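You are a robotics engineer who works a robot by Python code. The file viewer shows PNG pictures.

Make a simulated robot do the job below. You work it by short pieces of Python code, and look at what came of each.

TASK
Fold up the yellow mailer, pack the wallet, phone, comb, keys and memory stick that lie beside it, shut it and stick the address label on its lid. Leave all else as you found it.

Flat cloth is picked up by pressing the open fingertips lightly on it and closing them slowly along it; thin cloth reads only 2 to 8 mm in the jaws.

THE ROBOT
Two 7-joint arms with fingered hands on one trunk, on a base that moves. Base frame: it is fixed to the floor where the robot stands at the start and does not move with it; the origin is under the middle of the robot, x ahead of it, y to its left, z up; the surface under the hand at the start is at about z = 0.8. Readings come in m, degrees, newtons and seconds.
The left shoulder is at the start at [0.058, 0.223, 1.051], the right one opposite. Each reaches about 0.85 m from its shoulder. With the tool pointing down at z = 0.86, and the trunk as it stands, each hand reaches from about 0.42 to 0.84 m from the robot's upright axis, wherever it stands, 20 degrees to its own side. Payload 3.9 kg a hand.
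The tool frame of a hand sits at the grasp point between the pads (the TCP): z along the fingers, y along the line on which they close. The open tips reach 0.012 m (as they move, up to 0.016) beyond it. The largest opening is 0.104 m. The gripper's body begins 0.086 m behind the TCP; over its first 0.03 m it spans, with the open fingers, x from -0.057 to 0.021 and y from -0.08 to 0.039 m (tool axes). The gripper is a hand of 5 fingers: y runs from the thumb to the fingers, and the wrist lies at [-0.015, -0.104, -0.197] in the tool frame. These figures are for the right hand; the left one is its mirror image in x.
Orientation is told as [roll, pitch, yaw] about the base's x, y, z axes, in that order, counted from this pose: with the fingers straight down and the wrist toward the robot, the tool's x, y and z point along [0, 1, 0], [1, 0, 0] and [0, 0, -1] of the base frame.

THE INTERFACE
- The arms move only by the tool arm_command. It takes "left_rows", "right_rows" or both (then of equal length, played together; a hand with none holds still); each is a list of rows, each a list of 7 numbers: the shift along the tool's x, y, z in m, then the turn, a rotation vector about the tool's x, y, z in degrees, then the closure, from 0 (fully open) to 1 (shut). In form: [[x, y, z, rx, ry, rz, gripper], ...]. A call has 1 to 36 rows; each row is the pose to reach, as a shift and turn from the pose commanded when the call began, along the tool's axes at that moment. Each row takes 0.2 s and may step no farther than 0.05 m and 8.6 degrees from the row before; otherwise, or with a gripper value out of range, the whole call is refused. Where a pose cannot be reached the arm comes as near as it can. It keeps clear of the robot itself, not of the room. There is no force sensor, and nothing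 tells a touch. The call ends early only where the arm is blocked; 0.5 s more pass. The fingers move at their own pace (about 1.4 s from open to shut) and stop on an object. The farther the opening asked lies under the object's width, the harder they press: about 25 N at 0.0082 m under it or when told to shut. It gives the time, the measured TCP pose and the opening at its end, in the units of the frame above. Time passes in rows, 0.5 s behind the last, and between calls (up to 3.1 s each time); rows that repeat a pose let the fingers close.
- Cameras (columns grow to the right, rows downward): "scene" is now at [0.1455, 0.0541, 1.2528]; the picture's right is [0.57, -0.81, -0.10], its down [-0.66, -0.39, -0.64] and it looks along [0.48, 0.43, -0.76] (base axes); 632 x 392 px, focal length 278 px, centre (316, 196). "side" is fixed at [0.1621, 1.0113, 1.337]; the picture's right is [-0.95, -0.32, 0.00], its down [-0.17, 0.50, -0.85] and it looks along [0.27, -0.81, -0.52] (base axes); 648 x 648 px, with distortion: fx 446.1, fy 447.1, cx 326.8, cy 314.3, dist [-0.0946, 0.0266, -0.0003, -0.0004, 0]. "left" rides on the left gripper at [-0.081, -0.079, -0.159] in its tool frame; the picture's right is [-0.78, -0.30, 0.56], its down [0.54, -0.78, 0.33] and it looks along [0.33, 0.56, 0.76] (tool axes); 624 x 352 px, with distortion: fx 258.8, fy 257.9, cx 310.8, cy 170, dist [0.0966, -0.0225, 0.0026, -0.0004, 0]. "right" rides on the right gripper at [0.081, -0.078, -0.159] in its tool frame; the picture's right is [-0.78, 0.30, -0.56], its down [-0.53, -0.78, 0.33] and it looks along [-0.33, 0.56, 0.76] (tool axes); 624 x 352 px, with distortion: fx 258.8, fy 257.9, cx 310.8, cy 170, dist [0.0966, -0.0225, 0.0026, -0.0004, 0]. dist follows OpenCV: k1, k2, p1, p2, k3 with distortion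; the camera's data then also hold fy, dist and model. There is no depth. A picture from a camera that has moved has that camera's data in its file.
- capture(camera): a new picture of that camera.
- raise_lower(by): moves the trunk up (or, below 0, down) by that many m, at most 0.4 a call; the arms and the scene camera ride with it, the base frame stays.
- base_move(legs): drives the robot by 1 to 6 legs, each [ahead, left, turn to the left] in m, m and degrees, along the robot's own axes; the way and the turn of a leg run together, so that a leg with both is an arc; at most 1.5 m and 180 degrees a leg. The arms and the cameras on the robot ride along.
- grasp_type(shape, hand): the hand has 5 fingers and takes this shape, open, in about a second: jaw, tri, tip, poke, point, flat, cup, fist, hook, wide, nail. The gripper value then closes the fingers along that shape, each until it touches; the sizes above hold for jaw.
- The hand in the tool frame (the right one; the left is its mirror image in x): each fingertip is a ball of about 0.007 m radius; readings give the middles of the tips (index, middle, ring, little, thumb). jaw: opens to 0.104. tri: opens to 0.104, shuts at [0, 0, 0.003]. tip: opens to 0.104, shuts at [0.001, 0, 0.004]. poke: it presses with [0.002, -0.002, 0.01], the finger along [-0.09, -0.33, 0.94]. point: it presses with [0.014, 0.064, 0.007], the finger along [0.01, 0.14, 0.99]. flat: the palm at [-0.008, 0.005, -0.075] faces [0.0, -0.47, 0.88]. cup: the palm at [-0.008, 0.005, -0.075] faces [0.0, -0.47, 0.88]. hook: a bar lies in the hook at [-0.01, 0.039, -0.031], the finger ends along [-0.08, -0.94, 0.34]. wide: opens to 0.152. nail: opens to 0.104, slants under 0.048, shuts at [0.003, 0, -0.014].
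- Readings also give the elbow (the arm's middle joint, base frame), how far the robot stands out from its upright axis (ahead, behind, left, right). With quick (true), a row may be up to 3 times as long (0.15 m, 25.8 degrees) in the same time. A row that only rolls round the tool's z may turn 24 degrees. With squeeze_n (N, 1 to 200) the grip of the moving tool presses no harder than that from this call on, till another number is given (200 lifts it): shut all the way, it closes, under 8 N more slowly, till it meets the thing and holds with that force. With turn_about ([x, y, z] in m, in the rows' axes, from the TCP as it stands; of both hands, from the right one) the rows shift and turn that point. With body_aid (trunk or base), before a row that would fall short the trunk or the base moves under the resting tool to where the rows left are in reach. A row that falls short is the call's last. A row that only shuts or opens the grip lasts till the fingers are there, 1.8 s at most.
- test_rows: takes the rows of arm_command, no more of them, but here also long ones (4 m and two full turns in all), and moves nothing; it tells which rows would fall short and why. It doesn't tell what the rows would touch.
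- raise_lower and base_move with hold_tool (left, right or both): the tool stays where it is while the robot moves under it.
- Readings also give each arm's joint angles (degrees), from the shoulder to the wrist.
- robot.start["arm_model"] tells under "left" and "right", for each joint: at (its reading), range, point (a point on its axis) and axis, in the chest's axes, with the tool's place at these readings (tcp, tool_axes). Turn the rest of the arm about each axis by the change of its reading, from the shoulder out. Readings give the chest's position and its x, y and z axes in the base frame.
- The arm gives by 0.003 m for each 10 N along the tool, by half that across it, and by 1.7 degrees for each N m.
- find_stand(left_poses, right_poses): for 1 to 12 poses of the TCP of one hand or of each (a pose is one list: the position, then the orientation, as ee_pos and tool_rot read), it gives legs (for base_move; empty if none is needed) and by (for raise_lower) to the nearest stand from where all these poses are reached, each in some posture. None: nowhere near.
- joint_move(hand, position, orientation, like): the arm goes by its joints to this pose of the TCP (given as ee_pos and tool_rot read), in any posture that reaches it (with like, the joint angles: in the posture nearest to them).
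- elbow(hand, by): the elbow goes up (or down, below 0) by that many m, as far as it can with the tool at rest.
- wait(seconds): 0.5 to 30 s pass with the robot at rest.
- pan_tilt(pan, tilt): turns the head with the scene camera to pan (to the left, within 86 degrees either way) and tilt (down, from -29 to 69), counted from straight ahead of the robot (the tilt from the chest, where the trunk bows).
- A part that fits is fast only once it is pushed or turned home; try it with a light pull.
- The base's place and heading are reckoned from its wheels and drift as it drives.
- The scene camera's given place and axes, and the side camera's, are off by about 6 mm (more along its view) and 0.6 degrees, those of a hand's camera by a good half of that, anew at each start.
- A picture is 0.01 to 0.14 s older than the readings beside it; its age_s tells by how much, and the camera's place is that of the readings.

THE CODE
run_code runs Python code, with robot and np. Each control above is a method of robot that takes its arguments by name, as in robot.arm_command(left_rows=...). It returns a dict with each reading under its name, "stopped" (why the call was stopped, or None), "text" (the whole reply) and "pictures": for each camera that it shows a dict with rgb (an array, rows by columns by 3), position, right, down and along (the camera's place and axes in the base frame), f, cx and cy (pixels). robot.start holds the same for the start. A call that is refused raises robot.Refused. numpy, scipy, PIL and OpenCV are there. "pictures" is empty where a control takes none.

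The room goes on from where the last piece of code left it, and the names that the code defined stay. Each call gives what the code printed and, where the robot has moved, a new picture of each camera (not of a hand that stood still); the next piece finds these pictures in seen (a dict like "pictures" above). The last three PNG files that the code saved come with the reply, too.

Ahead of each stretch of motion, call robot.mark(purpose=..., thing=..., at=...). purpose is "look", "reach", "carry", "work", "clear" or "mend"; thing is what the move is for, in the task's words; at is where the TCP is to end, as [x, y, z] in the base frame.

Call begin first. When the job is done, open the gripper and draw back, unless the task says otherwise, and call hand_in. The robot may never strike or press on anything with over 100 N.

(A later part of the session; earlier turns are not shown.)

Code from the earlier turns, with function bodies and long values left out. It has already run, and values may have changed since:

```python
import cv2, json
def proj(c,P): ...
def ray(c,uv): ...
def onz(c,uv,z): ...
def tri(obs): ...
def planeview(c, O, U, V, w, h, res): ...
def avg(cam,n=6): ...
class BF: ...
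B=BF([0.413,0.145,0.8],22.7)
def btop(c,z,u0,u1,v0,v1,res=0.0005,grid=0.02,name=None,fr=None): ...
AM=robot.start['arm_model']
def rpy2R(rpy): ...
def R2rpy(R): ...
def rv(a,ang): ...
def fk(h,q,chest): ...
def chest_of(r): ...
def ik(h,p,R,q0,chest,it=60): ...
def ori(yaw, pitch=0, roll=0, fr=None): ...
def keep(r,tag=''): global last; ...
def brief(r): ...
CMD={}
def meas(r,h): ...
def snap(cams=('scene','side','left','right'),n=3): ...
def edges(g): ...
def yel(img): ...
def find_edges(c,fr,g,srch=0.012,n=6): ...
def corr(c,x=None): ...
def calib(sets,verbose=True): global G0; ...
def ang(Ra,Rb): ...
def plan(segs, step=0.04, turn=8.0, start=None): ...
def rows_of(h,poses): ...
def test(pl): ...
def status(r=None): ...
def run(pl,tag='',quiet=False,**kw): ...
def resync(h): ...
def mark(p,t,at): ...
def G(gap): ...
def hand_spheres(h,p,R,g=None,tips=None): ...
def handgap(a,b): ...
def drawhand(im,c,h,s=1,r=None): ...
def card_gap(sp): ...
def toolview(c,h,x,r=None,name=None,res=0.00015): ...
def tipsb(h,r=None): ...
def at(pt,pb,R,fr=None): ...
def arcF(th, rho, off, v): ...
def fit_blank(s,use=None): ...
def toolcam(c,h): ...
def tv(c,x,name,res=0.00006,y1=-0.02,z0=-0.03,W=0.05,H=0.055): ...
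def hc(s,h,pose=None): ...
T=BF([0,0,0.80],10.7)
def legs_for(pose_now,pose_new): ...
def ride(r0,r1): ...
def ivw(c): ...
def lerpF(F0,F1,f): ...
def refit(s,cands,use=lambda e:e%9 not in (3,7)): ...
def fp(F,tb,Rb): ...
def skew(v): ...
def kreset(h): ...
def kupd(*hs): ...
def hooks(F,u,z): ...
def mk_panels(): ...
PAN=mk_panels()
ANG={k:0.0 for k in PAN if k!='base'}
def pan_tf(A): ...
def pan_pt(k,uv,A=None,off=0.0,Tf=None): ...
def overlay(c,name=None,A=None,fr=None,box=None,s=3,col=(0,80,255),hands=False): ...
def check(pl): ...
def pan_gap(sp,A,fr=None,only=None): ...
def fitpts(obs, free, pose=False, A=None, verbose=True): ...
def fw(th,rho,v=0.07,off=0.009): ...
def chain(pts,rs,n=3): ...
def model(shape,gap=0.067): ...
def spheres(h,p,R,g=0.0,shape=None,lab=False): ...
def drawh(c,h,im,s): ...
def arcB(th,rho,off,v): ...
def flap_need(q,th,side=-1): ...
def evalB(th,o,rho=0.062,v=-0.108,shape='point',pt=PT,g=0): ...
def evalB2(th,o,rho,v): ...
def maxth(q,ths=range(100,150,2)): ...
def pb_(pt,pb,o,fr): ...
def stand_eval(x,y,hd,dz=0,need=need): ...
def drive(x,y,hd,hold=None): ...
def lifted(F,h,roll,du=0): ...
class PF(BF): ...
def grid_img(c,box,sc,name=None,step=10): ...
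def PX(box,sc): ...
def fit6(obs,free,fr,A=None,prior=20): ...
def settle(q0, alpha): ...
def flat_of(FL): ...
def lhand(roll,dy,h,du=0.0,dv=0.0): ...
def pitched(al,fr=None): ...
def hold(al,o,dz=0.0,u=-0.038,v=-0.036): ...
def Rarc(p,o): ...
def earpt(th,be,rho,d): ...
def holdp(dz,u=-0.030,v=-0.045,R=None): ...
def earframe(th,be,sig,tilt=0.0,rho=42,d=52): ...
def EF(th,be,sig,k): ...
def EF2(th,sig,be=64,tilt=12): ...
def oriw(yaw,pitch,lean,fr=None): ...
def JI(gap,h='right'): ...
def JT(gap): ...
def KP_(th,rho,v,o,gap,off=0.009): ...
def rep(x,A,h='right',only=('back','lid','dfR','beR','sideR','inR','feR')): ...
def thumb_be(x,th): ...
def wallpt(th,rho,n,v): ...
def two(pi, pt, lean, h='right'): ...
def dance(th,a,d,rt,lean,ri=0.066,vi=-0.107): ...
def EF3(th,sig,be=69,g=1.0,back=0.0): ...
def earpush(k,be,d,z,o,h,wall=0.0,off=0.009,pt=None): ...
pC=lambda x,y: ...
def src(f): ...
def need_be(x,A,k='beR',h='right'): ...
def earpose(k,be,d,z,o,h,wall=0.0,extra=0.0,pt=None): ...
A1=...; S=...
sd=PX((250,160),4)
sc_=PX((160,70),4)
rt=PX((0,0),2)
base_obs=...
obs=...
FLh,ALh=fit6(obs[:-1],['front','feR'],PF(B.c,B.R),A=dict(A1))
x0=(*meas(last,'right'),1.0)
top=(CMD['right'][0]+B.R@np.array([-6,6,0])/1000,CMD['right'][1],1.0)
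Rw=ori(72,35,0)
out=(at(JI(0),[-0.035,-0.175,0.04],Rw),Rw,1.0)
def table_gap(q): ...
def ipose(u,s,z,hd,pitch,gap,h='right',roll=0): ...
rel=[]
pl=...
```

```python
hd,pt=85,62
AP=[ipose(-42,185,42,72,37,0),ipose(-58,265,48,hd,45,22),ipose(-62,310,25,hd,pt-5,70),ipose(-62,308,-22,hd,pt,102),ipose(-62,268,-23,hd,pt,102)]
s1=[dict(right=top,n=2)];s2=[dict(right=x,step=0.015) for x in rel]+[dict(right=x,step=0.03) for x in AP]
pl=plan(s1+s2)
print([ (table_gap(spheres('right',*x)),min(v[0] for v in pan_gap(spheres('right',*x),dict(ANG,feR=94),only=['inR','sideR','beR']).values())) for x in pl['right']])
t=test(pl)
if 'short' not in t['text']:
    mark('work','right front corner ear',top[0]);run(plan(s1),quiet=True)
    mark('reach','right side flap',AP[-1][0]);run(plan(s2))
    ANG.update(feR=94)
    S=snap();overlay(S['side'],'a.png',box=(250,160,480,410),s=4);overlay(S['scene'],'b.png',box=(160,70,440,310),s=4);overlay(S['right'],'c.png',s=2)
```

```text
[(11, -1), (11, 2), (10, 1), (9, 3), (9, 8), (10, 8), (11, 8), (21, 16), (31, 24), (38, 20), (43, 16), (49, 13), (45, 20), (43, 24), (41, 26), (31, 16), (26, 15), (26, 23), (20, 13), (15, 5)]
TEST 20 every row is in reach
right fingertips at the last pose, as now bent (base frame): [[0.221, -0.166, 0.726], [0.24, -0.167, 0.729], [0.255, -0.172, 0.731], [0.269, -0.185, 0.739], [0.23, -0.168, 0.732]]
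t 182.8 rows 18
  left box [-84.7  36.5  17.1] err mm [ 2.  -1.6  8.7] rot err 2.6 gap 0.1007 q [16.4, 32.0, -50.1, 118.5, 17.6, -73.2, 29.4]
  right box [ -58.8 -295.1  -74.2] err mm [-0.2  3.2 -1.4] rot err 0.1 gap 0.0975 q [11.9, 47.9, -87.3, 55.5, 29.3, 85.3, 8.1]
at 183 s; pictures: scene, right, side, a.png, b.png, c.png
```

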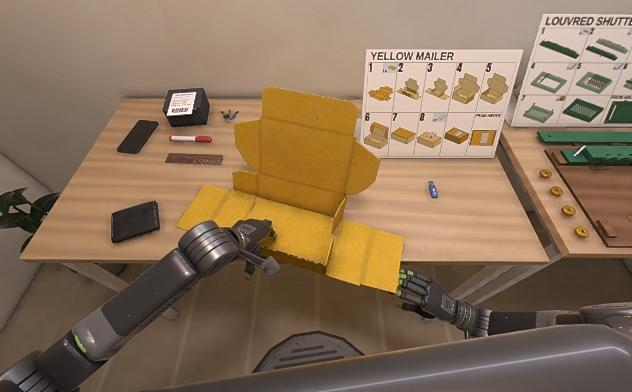

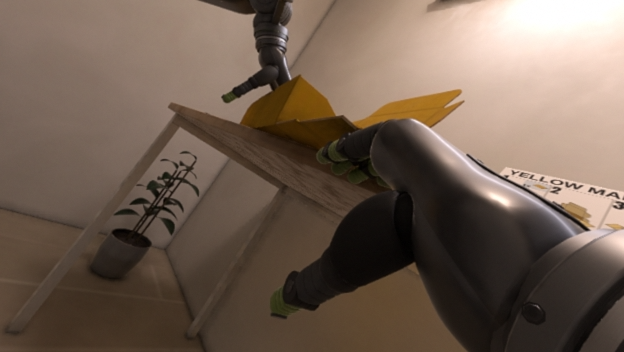

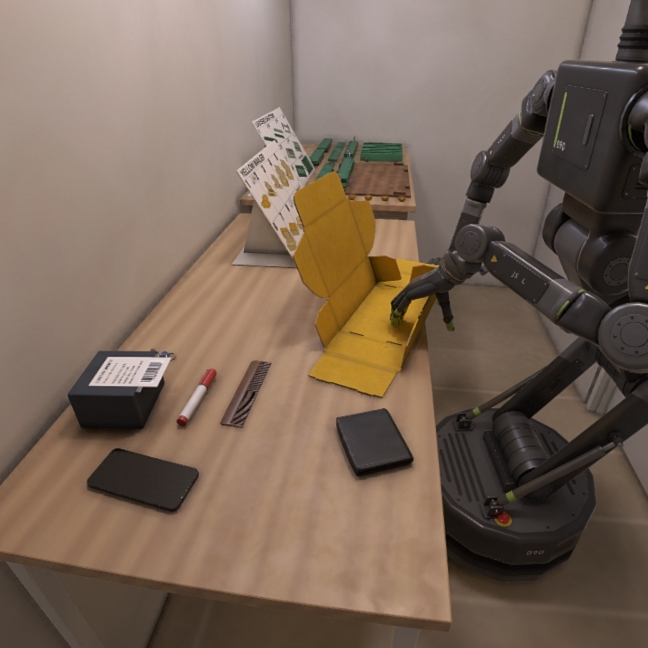

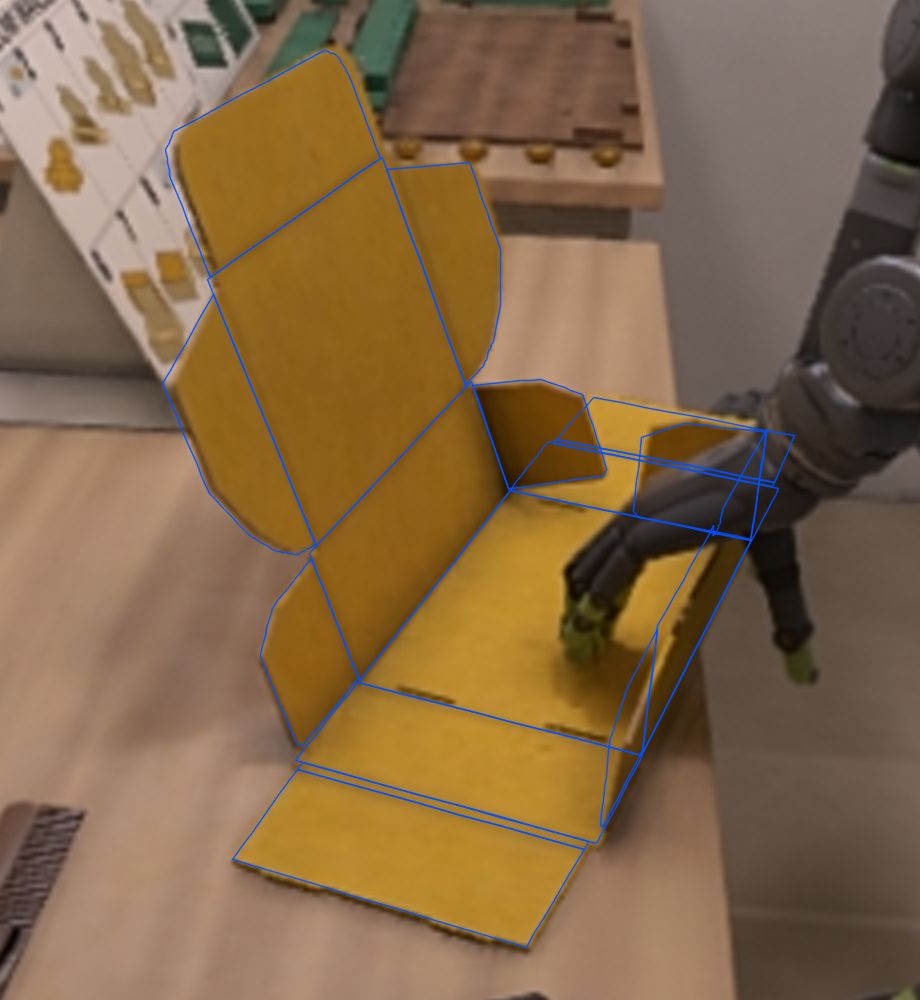

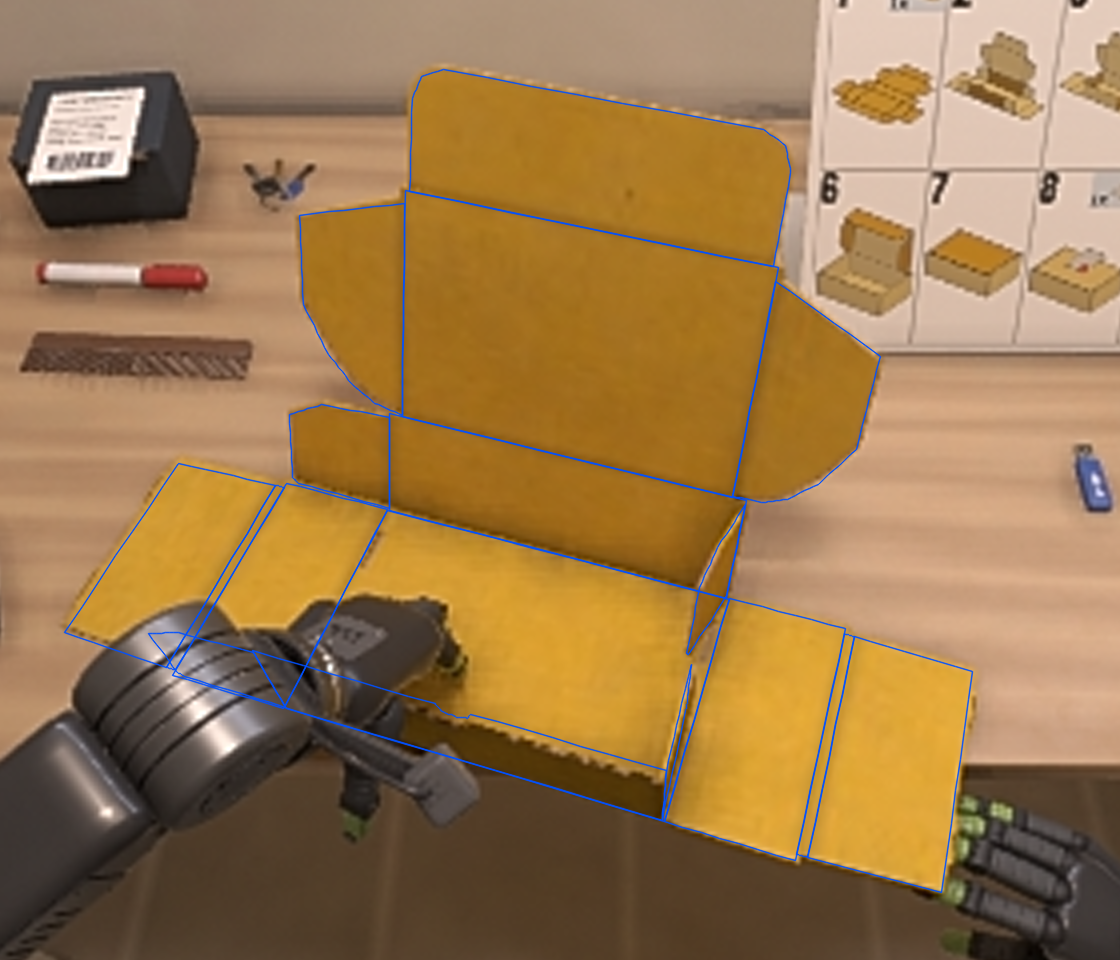

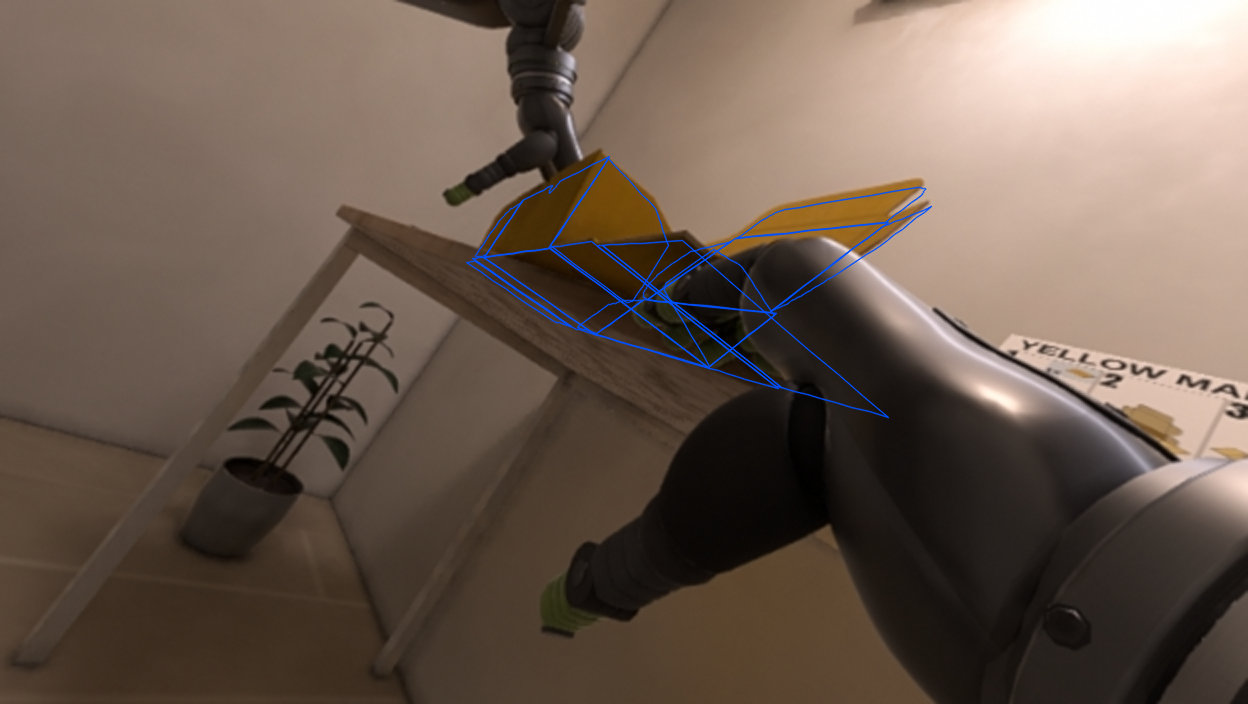

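```python
kupd('right');ANG.update(front=81)
def crease(m): # elastic-equivalent moment (deg) -> angle on first bending
    return m if m<15.8 else (m-11.4)/0.28
def chainA(Fq,a):
    t1=t2=0
    for i in range(30):
        t2=crease(Fq*a);t1=crease(Fq*(a+6.5*np.cos(np.radians(t2))));t0=crease(Fq*(a+6.5*np.cos(np.radians(t2))+78.5*np.cos(np.radians(t1+t2))))
    return t0,t1,t2
from scipy.optimize import brentq
def sideA(al,a,n='R'):
    Fq=brentq(lambda f:chainA(f,a)[0]-al,0,0.36);t=chainA(Fq,a);return dict(ANG,**{'side'+n:t[0],'strip'+n:t[1],'in'+n:t[2]})
def flap_pose(A,u,a,hd,pitch,gap,h='right',roll=0):
    n='R' if h=='right' else 'L';sg=-1 if h=='right' else 1;off=40
    for i in range(15):
        p=pan_pt('in'+n,(u,sg*(209+a)),A,off=-off)*1000;x=ipose(p[0],sg*p[1],p[2],hd,pitch,gap,h,roll)
        g=pan_gapf(spheres(h,*x),A,'in'+n);off-=0.9*g
        if abs(g)<0.2: break
    return x,off
def pan_gapf(q,A,k):
    Rk,tk=pan_tf(A)[k];l=(B.b(q[:,:3])-tk)@Rk*1000;cn=np.array(PAN[k][3],np.float32)
    dd=np.array([max(0,-cv2.pointPolygonTest(cn,(float(a),float(b)),True)) for a,b,_ in l])
    return (np.hypot(dd,l[:,2]-0.75)-q[:,3]*1000-0.75).min()
def tips(x,h='right'):
    gap=0.104*(1-x[2]);return np.round(B.b(x[0]+x[1]@JI(gap,h))*1000),np.round(B.b(x[0]+x[1]@JT(gap))*1000)
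CU=[]
for al,u,a,hd,pt,gap in [(8,-60,56,85,62,100),(20,-55,54,86,62,90),(35,-46,52,88,62,78),(52,-38,51,90,62,68),(70,-33,50,90,60,64),(88,-30,50,90,56,65)]:
    A=sideA(al,a);x,off=flap_pose(A,u,a,hd,pt,gap);CU.append(x)
    print(al,np.round([A['stripR'],A['inR']]),'off %.0f'%off,*tips(x),table_gap(spheres('right',*x)),rep(x,A,only=('sideR','inR','front','feR','beR','dfR')))
pl=plan([dict(right=x,step=0.025) for x in CU]);check(pl);t=test(pl)
```

```text
8 [4. 3.] off 13 [ -60. -266.   14.] [ -59. -321.  -87.] 23 low -95 thumb | front 136in feR 136in beR 158fi dfR 184fi sideR 56in inR 0in
20 [8. 7.] off 8 [ -55. -253.   54.] [ -53. -303.  -38.] 52 low -47 thumb | front 126in feR 124in beR 144fi dfR 156fi sideR 53in inR 0in
35 [9. 8.] off 8 [ -46. -231.   87.] [ -42. -276.    5.] 36 low -4 thumb | front 110in feR 104in beR 123fi dfR 127fi sideR 50fi inR 0in
52 [11. 10.] off 9 [ -38. -198.  115.] [ -32. -238.   42.] 40 low 33 wrist | front 92in feR 79in beR 95fi dfR 100fi sideR 49fi inR 0fi
70 [14. 12.] off 9 [ -33. -155.  132.] [ -27. -196.   64.] 56 low 55 thumb | front 78in feR 56in beR 68fi dfR 87fi sideR 37th inR 0fi
88 [19. 15.] off 9 [ -30. -106.  133.] [ -24. -152.   67.] 59 low 59 thumb | front 62th feR 25th beR 51fi dfR 85fi sideR 16th inR 0fi
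min hand gap 0.125 at row 11
TEST 12 every row is in reach
right fingertips at the last pose, as now bent (base frame): [[0.277, 0.028, 0.948], [0.294, 0.027, 0.947], [0.31, 0.022, 0.949], [0.325, 0.005, 0.96], [0.276, -0.037, 0.853]]
at 183 s; pictures: scene, side
```

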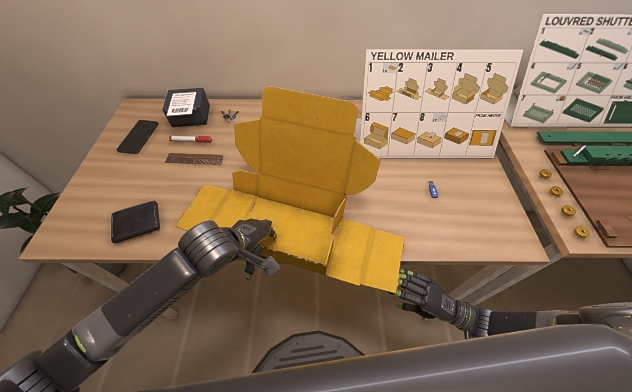

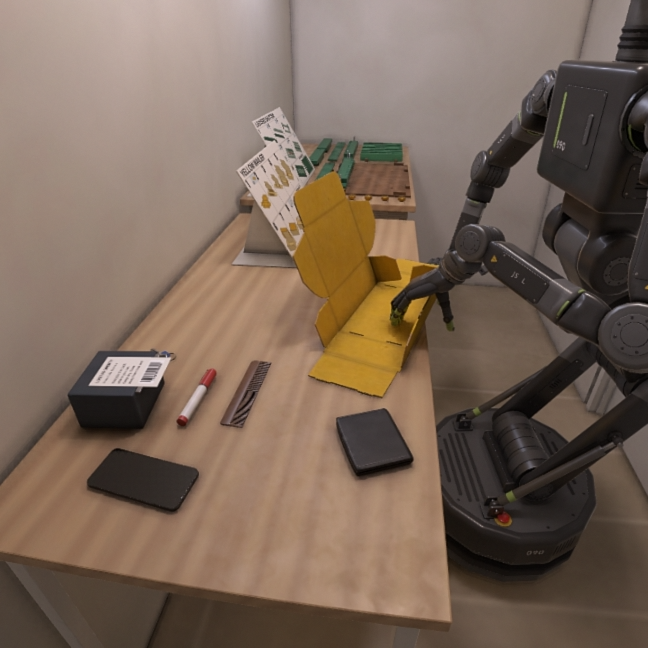

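```python
CU=[]
for al,u,a,hd,pt,gap in [(8,-60,56,85,62,100),(20,-55,54,86,62,90),(35,-46,51,88,62,78),(52,-38,48,90,62,68),(70,-33,46,90,61,64),(87,-30,46,90,59,65)]:
    A=sideA(al,a);x,off=flap_pose(A,u,a,hd,pt,gap);CU.append(x)
pl=plan([dict(right=x,step=0.025) for x in CU]);t=test(pl)
if 'short' not in t['text']:
    mark('work','right side wall',CU[-1][0]);run(pl);A1=A
    S=snap();overlay(S['side'],'a.png',A=A,box=(250,160,480,410),s=4);overlay(S['scene'],'b.png',A=A,box=(160,70,440,310),s=4);overlay(S['right'],'c.png',A=A,s=2)
```

```text
TEST 12 every row is in reach
right fingertips at the last pose, as now bent (base frame): [[0.276, 0.019, 0.946], [0.293, 0.018, 0.946], [0.309, 0.013, 0.948], [0.324, -0.005, 0.958], [0.276, -0.041, 0.848]]
t 186.3 rows 12
  left box [-84.8  36.4  17.3] err mm [ 1.9 -1.7  8.9] rot err 2.6 gap 0.1011 q [16.3, 32.0, -50.1, 118.6, 17.6, -73.2, 29.5]
  right box [ -25.2 -137.2   99.3] err mm [-1.2  0.5  0.7] rot err 0.3 gap 0.0660 q [29.1, 61.1, -82.2, 103.8, 30.1, 41.9, 12.5]
at 186 s; pictures: scene, right, side, a.png, b.png, c.png
```

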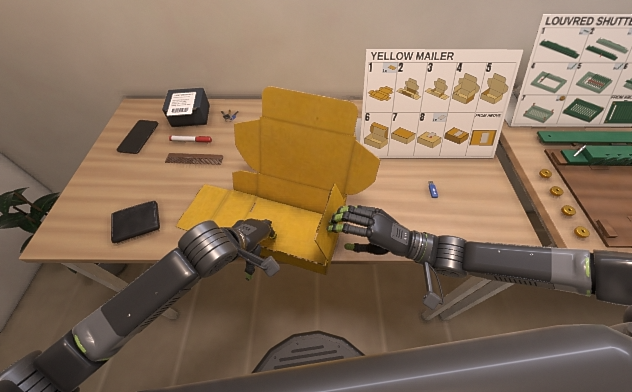

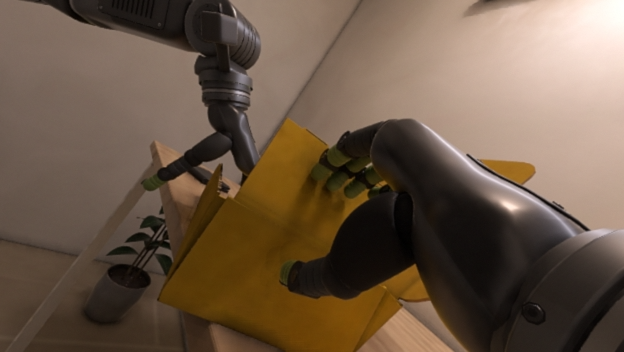

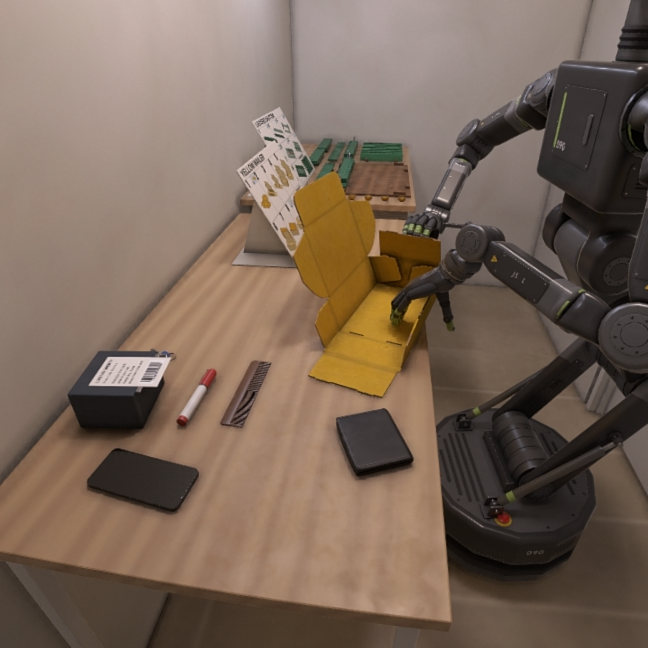

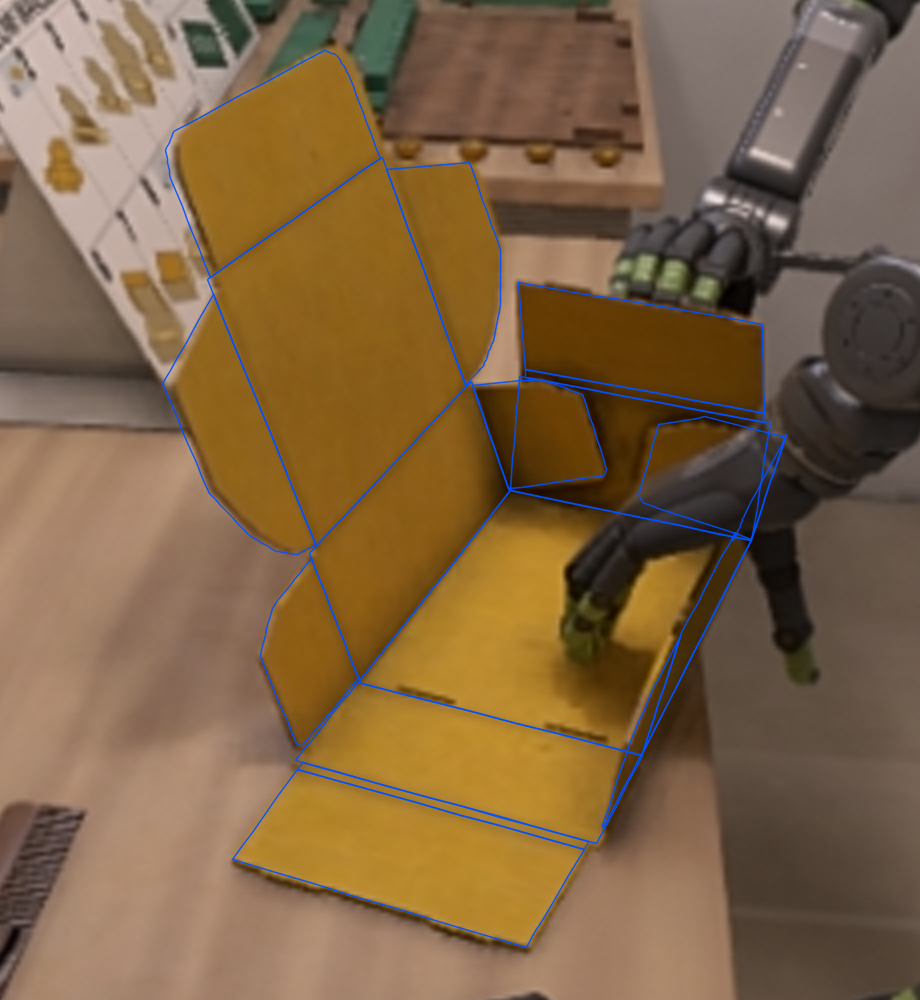

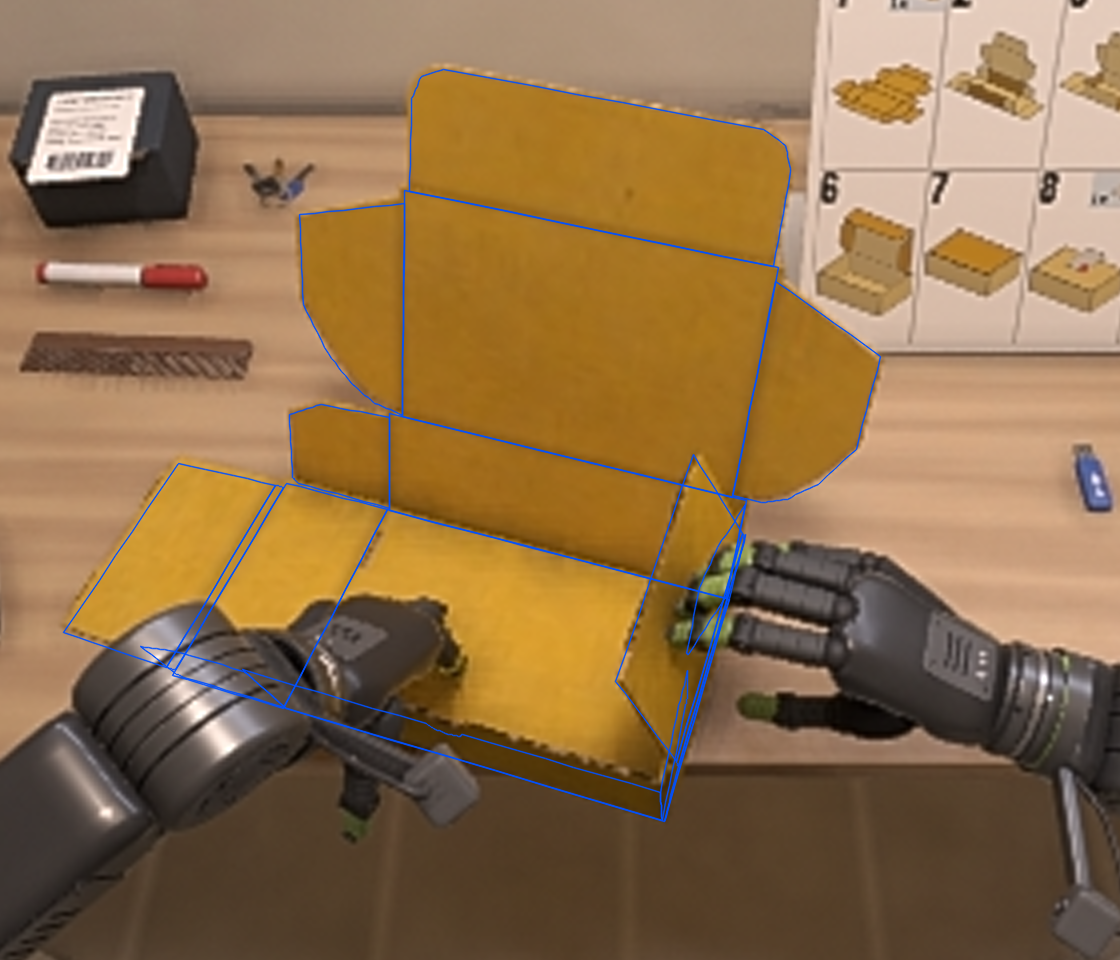

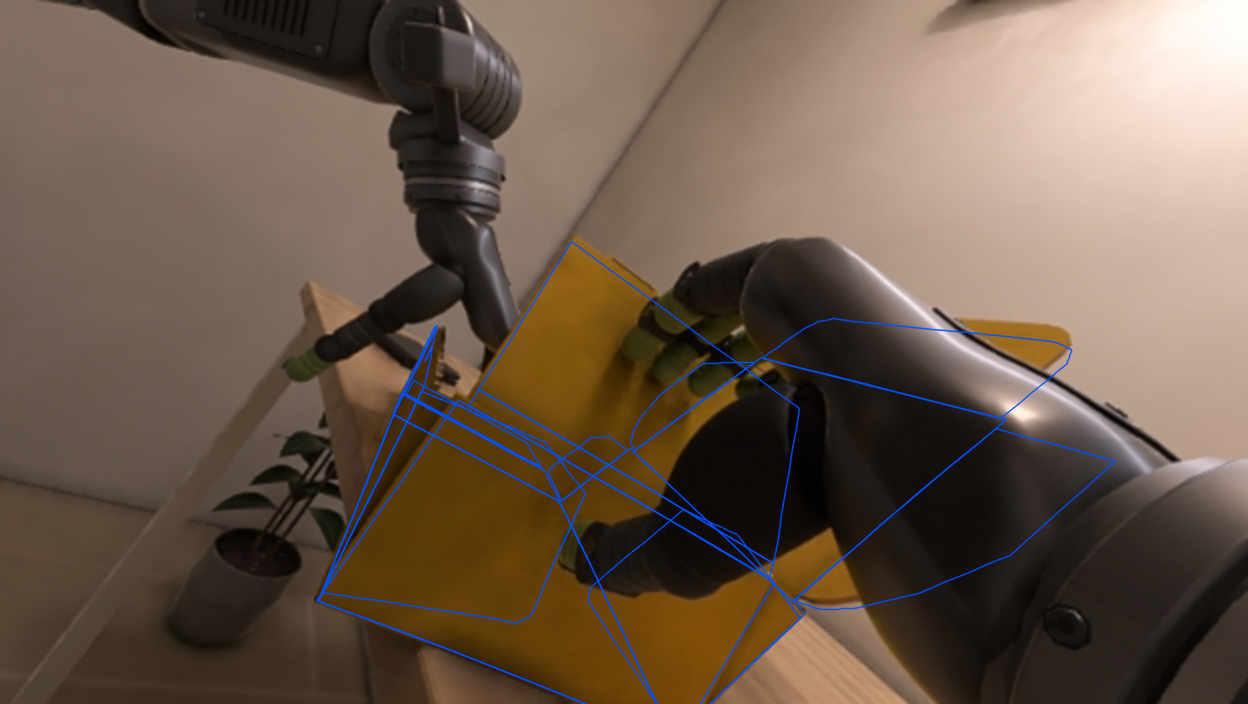

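```python
def rollpose(phi,a,zt,u=-30,h='right',st=133.2,off=8.5,side=90):
    n='R' if h=='right' else 'L';sg=-1 if h=='right' else 1
    A=dict(ANG,**{'side'+n:side,'strip'+n:phi/2,'in'+n:phi/2})
    pi=pan_pt('in'+n,(u,sg*(209+a)),A,off=-off);pt_=np.array([u+6,sg*st,zt])/1000
    return two(pi,pt_,0,h),A
RO=[]
for phi,a,zt in [(55,48,57),(75,48,54),(95,48,50),(115,48,46),(135,47,43),(155,46,40),(170,45,37),(180,45,36)]:
    x,A=rollpose(phi,a,zt);RO.append((x,A));print(phi,*tips(x),'gap %.0f'%(104*(1-x[2])),rep(x,A,only=('sideR','stripR','inR','front','dfR','base')))
pl=plan([dict(right=x,step=0.012,turn=6) for x,_ in RO]);check(pl);t=test(pl)
if 'short' not in t['text']:
    pl=plan([dict(right=x,step=0.012,turn=6) for x,_ in RO[:4]]);A=RO[3][1]
    mark('work','right inner side flap',RO[3][0][0]);run(pl)
    S=snap();overlay(S['side'],'a.png',A=A,box=(250,160,480,410),s=4);overlay(S['scene'],'b.png',A=A,box=(160,70,440,310),s=4);overlay(S['right'],'c.png',A=A,s=2)
```

```text
55 [-30. -87. 120.] [ -24. -133.   57.] gap 63 low 48 thumb | base 48th front 55th dfR 75pa sideR 0th stripR 15th inR -2fi
75 [-30. -76. 105.] [ -24. -133.   54.] gap 62 low 45 thumb | base 45th front 54th dfR 78pa sideR 0th stripR 17th inR -2fi
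95 [-30. -71.  88.] [ -24. -133.   50.] gap 58 low 42 thumb | base 41th front 54th dfR 80pa sideR 0th stripR 17th inR -1fi
115 [-30. -71.  70.] [ -24. -133.   46.] gap 51 low 38 thumb | base 37th front 51in dfR 82pa sideR 0th stripR 15th inR -1fi
135 [-30. -79.  55.] [ -24. -133.   43.] gap 41 low 34 thumb | base 34th front 49in dfR 84pa sideR 0th stripR 13th inR 0fi
155 [-30. -91.  43.] [ -24. -133.   40.] gap 28 low 31 thumb | base 31th front 47in dfR 85fi sideR 0th stripR 11th inR 0fi
170 [ -30. -101.   37.] [ -24. -133.   37.] gap 17 low 28 fing | base 27fi front 46in dfR 83fi sideR 0th stripR 12th inR 0fi
180 [ -30. -109.   34.] [ -24. -133.   36.] gap 9 low 26 fing | base 24fi front 45in dfR 83fi sideR 0th stripR 11th inR 0fi
min hand gap 0.082 at row 7
TEST 15 every row is in reach
right fingertips at the last pose, as now bent (base frame): [[0.279, 0.044, 0.833], [0.295, 0.042, 0.833], [0.312, 0.041, 0.837], [0.327, 0.041, 0.849], [0.276, -0.037, 0.836]]
t 188.6 rows 9
  left box [-85.3  37.3  18.8] err mm [ 1.4 -0.7 10.4] rot err 2.6 gap 0.1004 q [16.4, 32.0, -50.0, 118.1, 17.8, -73.1, 29.3]
  right box [ -22.8 -102.2   81.3] err mm [ 1.1  0.6 20.8] rot err 3.7 gap 0.0503 q [60.5, 57.0, -103.0, 116.6, 24.5, -3.5, 33.7]
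at 189 s; pictures: scene, right, side, a.png, b.png, c.png
```

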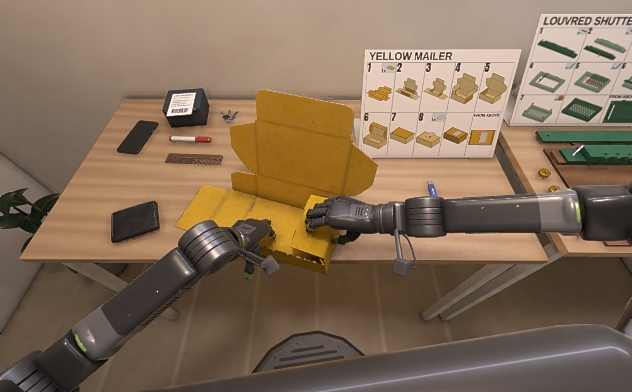

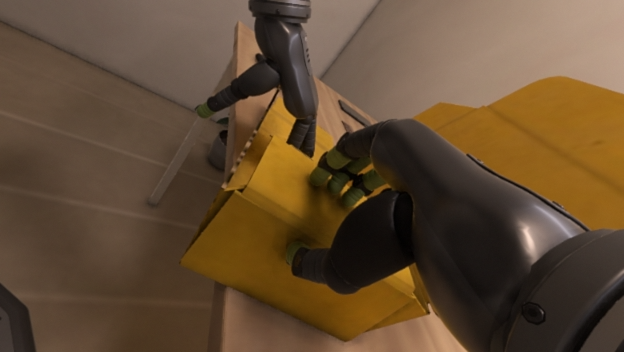

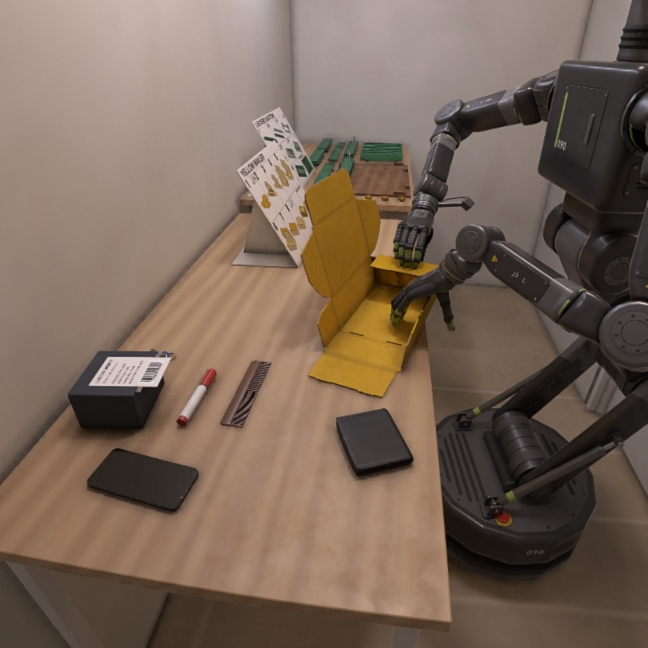

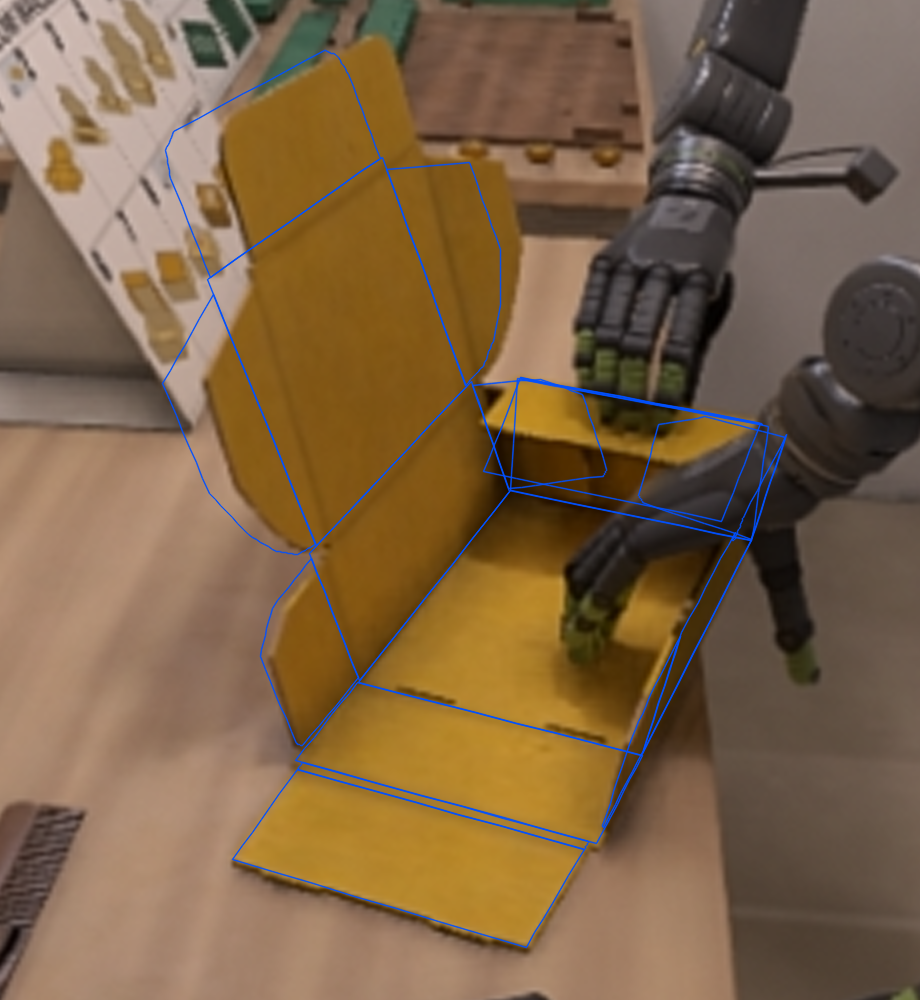

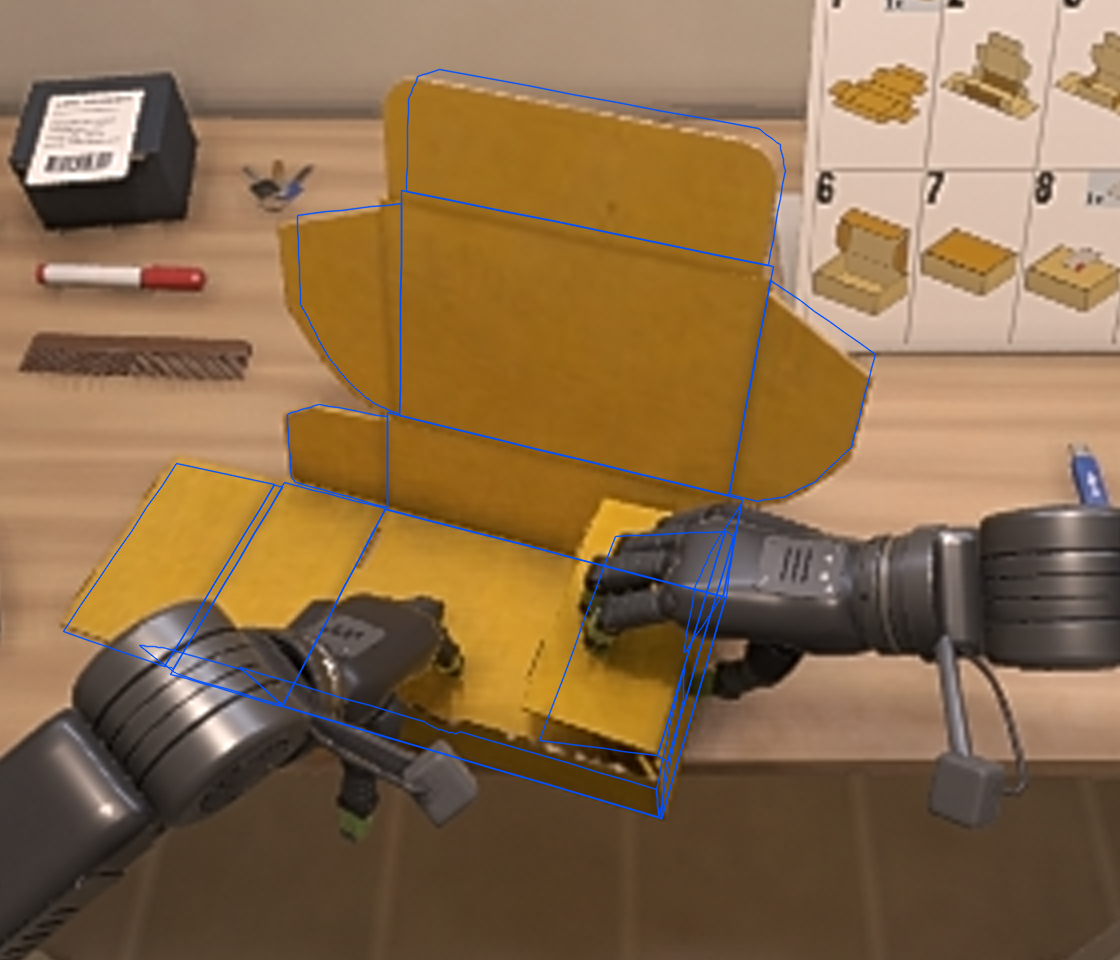

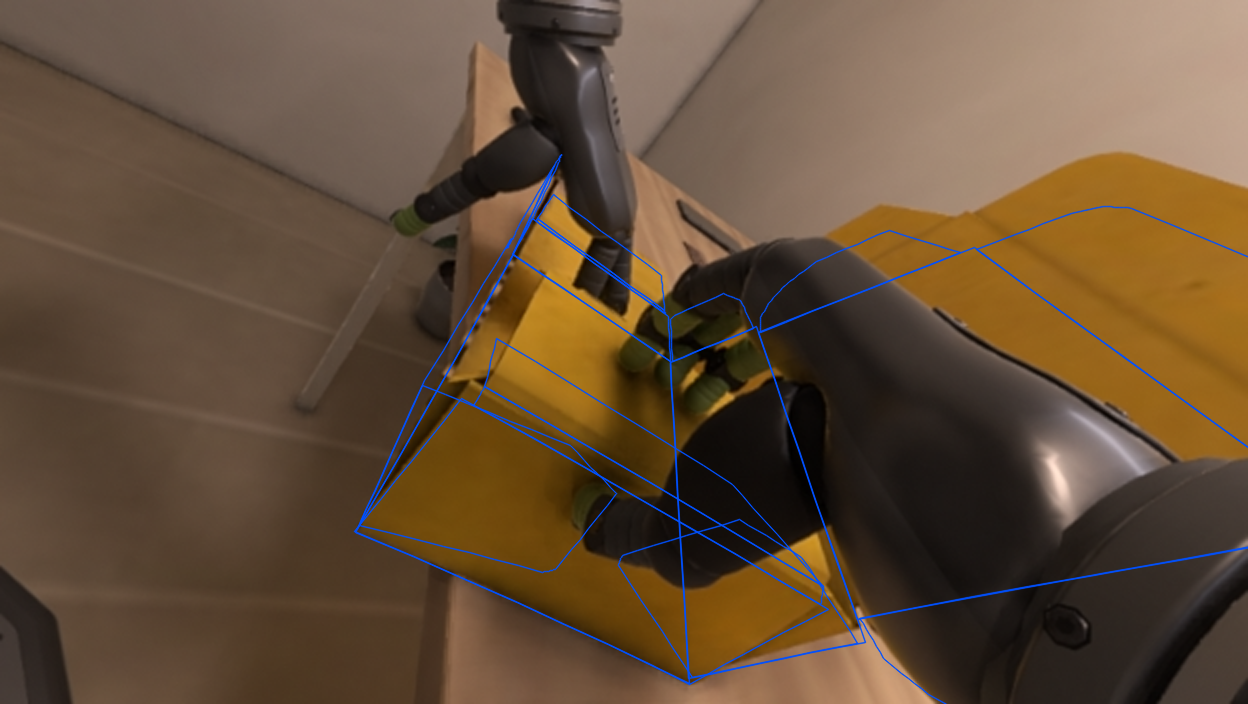

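```python
S=snap(n=6)
grid_img(S['side'],(350,235,460,315),9,'a.png');grid_img(S['scene'],(275,180,375,280),9,'b.png');grid_img(S['left'],(0,0,624,352),2,'c.png')
print(last['text'])
```

```text
t: 188.6
left_ee_pos: [0.2352, 0.1673, 0.8193]
left_tool_rot: [0.4, 4.5, -9.6]
left_finger_gap: 0.1004
left_shape: jaw
left_fingertips: [[-0.0063, 0.0571, 0.0033], [0.0117, 0.0576, 0.0037], [0.0274, 0.0574, 0.0007], [0.0427, 0.056, -0.0178], [0.0, -0.0582, 0.0015]]
left_joint angles: [16.4, 32.0, -50.0, 118.1, 17.8, -73.1, 29.3]
left_elbow: [-0.0865, 0.3762, 0.9794]
right_ee_pos: [0.283, 0.0221, 0.8818]
right_tool_rot: [1.3, -25.6, 84.8]
right_finger_gap: 0.0503
right_shape: jaw
right_fingertips: [[0.006, 0.0337, 0.0028], [-0.0104, 0.0359, 0.0025], [-0.0269, 0.0318, 0.0003], [-0.0422, 0.0315, -0.0125], [0.001, -0.0293, 0.0031]]
right_joint angles: [60.5, 57.0, -103.0, 116.6, 24.5, -3.5, 33.7]
right_elbow: [0.263, -0.4222, 1.1496]
right joints allow a turn about the tool's z of: [140.0, -270.0]
trunk travel left (down, up): [-0.363, 0.028]
robot x, y, heading: [-0.0635, -0.0224, 18.7]
stands out: [0.423, 0.327, 0.458, 0.56]
chest position: [-0.0933, -0.0347, 1.2496]
chest axes: [[0.9466, 0.3223, 0.001], [-0.3223, 0.9466, 0.0025], [-0.0001, -0.0026, 1.0]]
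head pan, tilt: [-7.9, 55.0]
at 189 s; pictures: a.png, b.png, c.png
```

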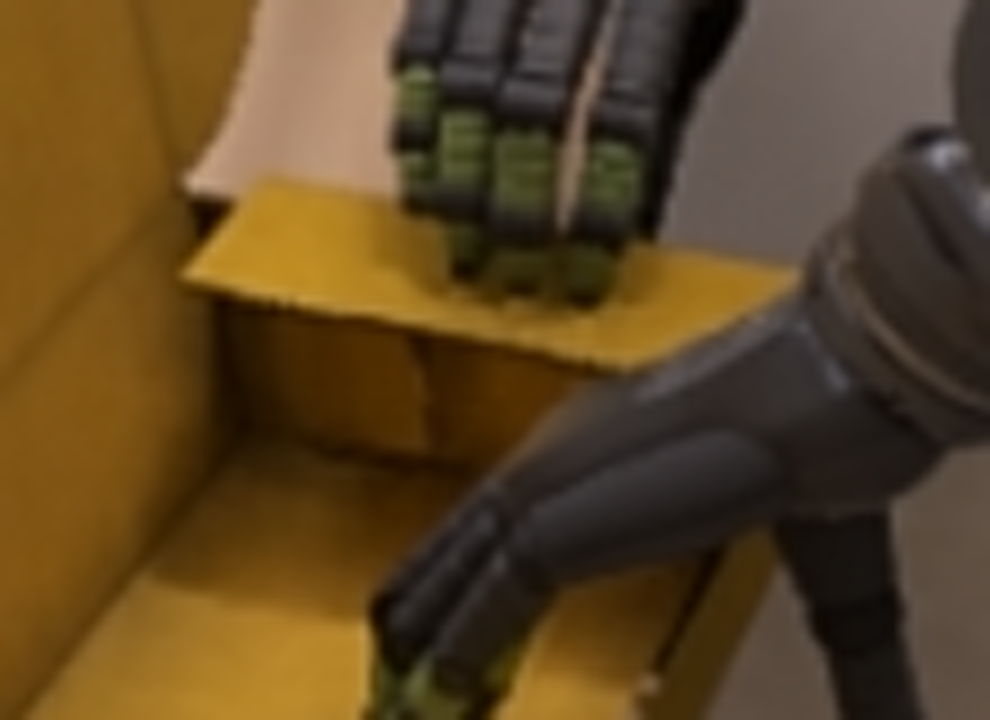

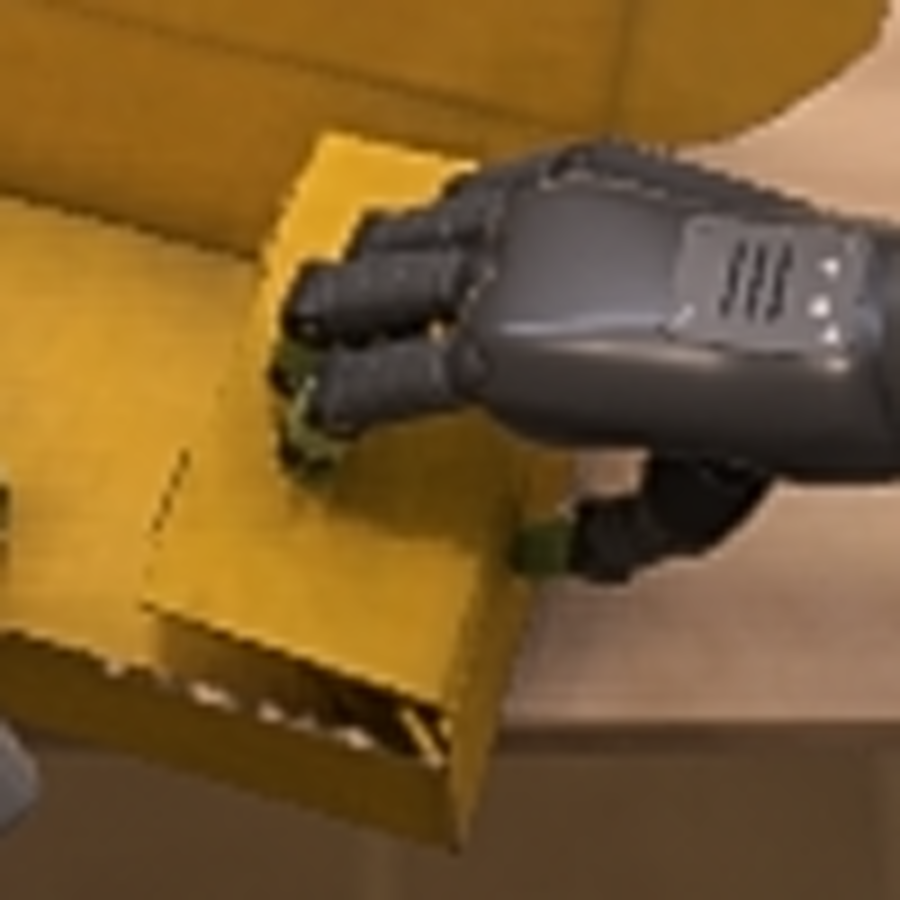

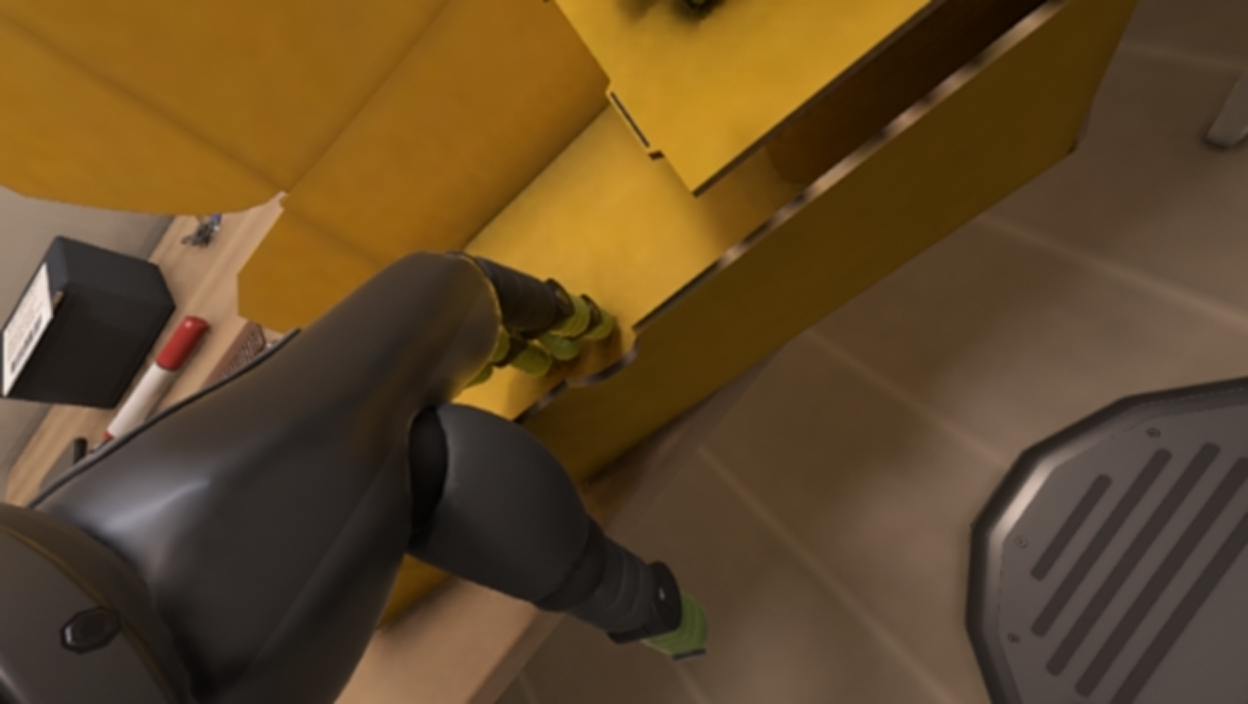

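```python
xb,Ab=rollpose(40,48,58)
pl=plan([dict(right=RO[2][0],n=1),dict(right=RO[1][0],n=1),dict(right=RO[0][0],n=2),dict(right=xb,n=1)]);t=test(pl)
if 'short' not in t['text']:
    mark('mend','right inner side flap',xb[0]);run(pl);A=Ab
    S=snap();overlay(S['side'],'a.png',A=A,box=(250,160,480,410),s=4);overlay(S['scene'],'b.png',A=A,box=(160,70,440,310),s=4);overlay(S['left'],'c.png',A=A,s=2)
```

```text
TEST 8 every row is in reach
right fingertips at the last pose, as now bent (base frame): [[0.276, 0.025, 0.924], [0.294, 0.025, 0.924], [0.309, 0.023, 0.921], [0.325, 0.012, 0.925], [0.278, -0.003, 0.868]]
t 190.7 rows 8
  left box [-83.7  38.2  18.6] err mm [ 3.   0.2 10.2] rot err 2.5 gap 0.1002 q [16.4, 32.0, -50.1, 118.6, 17.6, -73.3, 29.5]
  right box [ -23.2 -119.1   93.1] err mm [ 0.4 -2.2 -1.1] rot err 0.2 gap 0.0670 q [33.3, 54.7, -84.5, 94.2, 22.5, 50.1, 25.5]
at 191 s; pictures: scene, right, side, a.png, b.png, c.png
```

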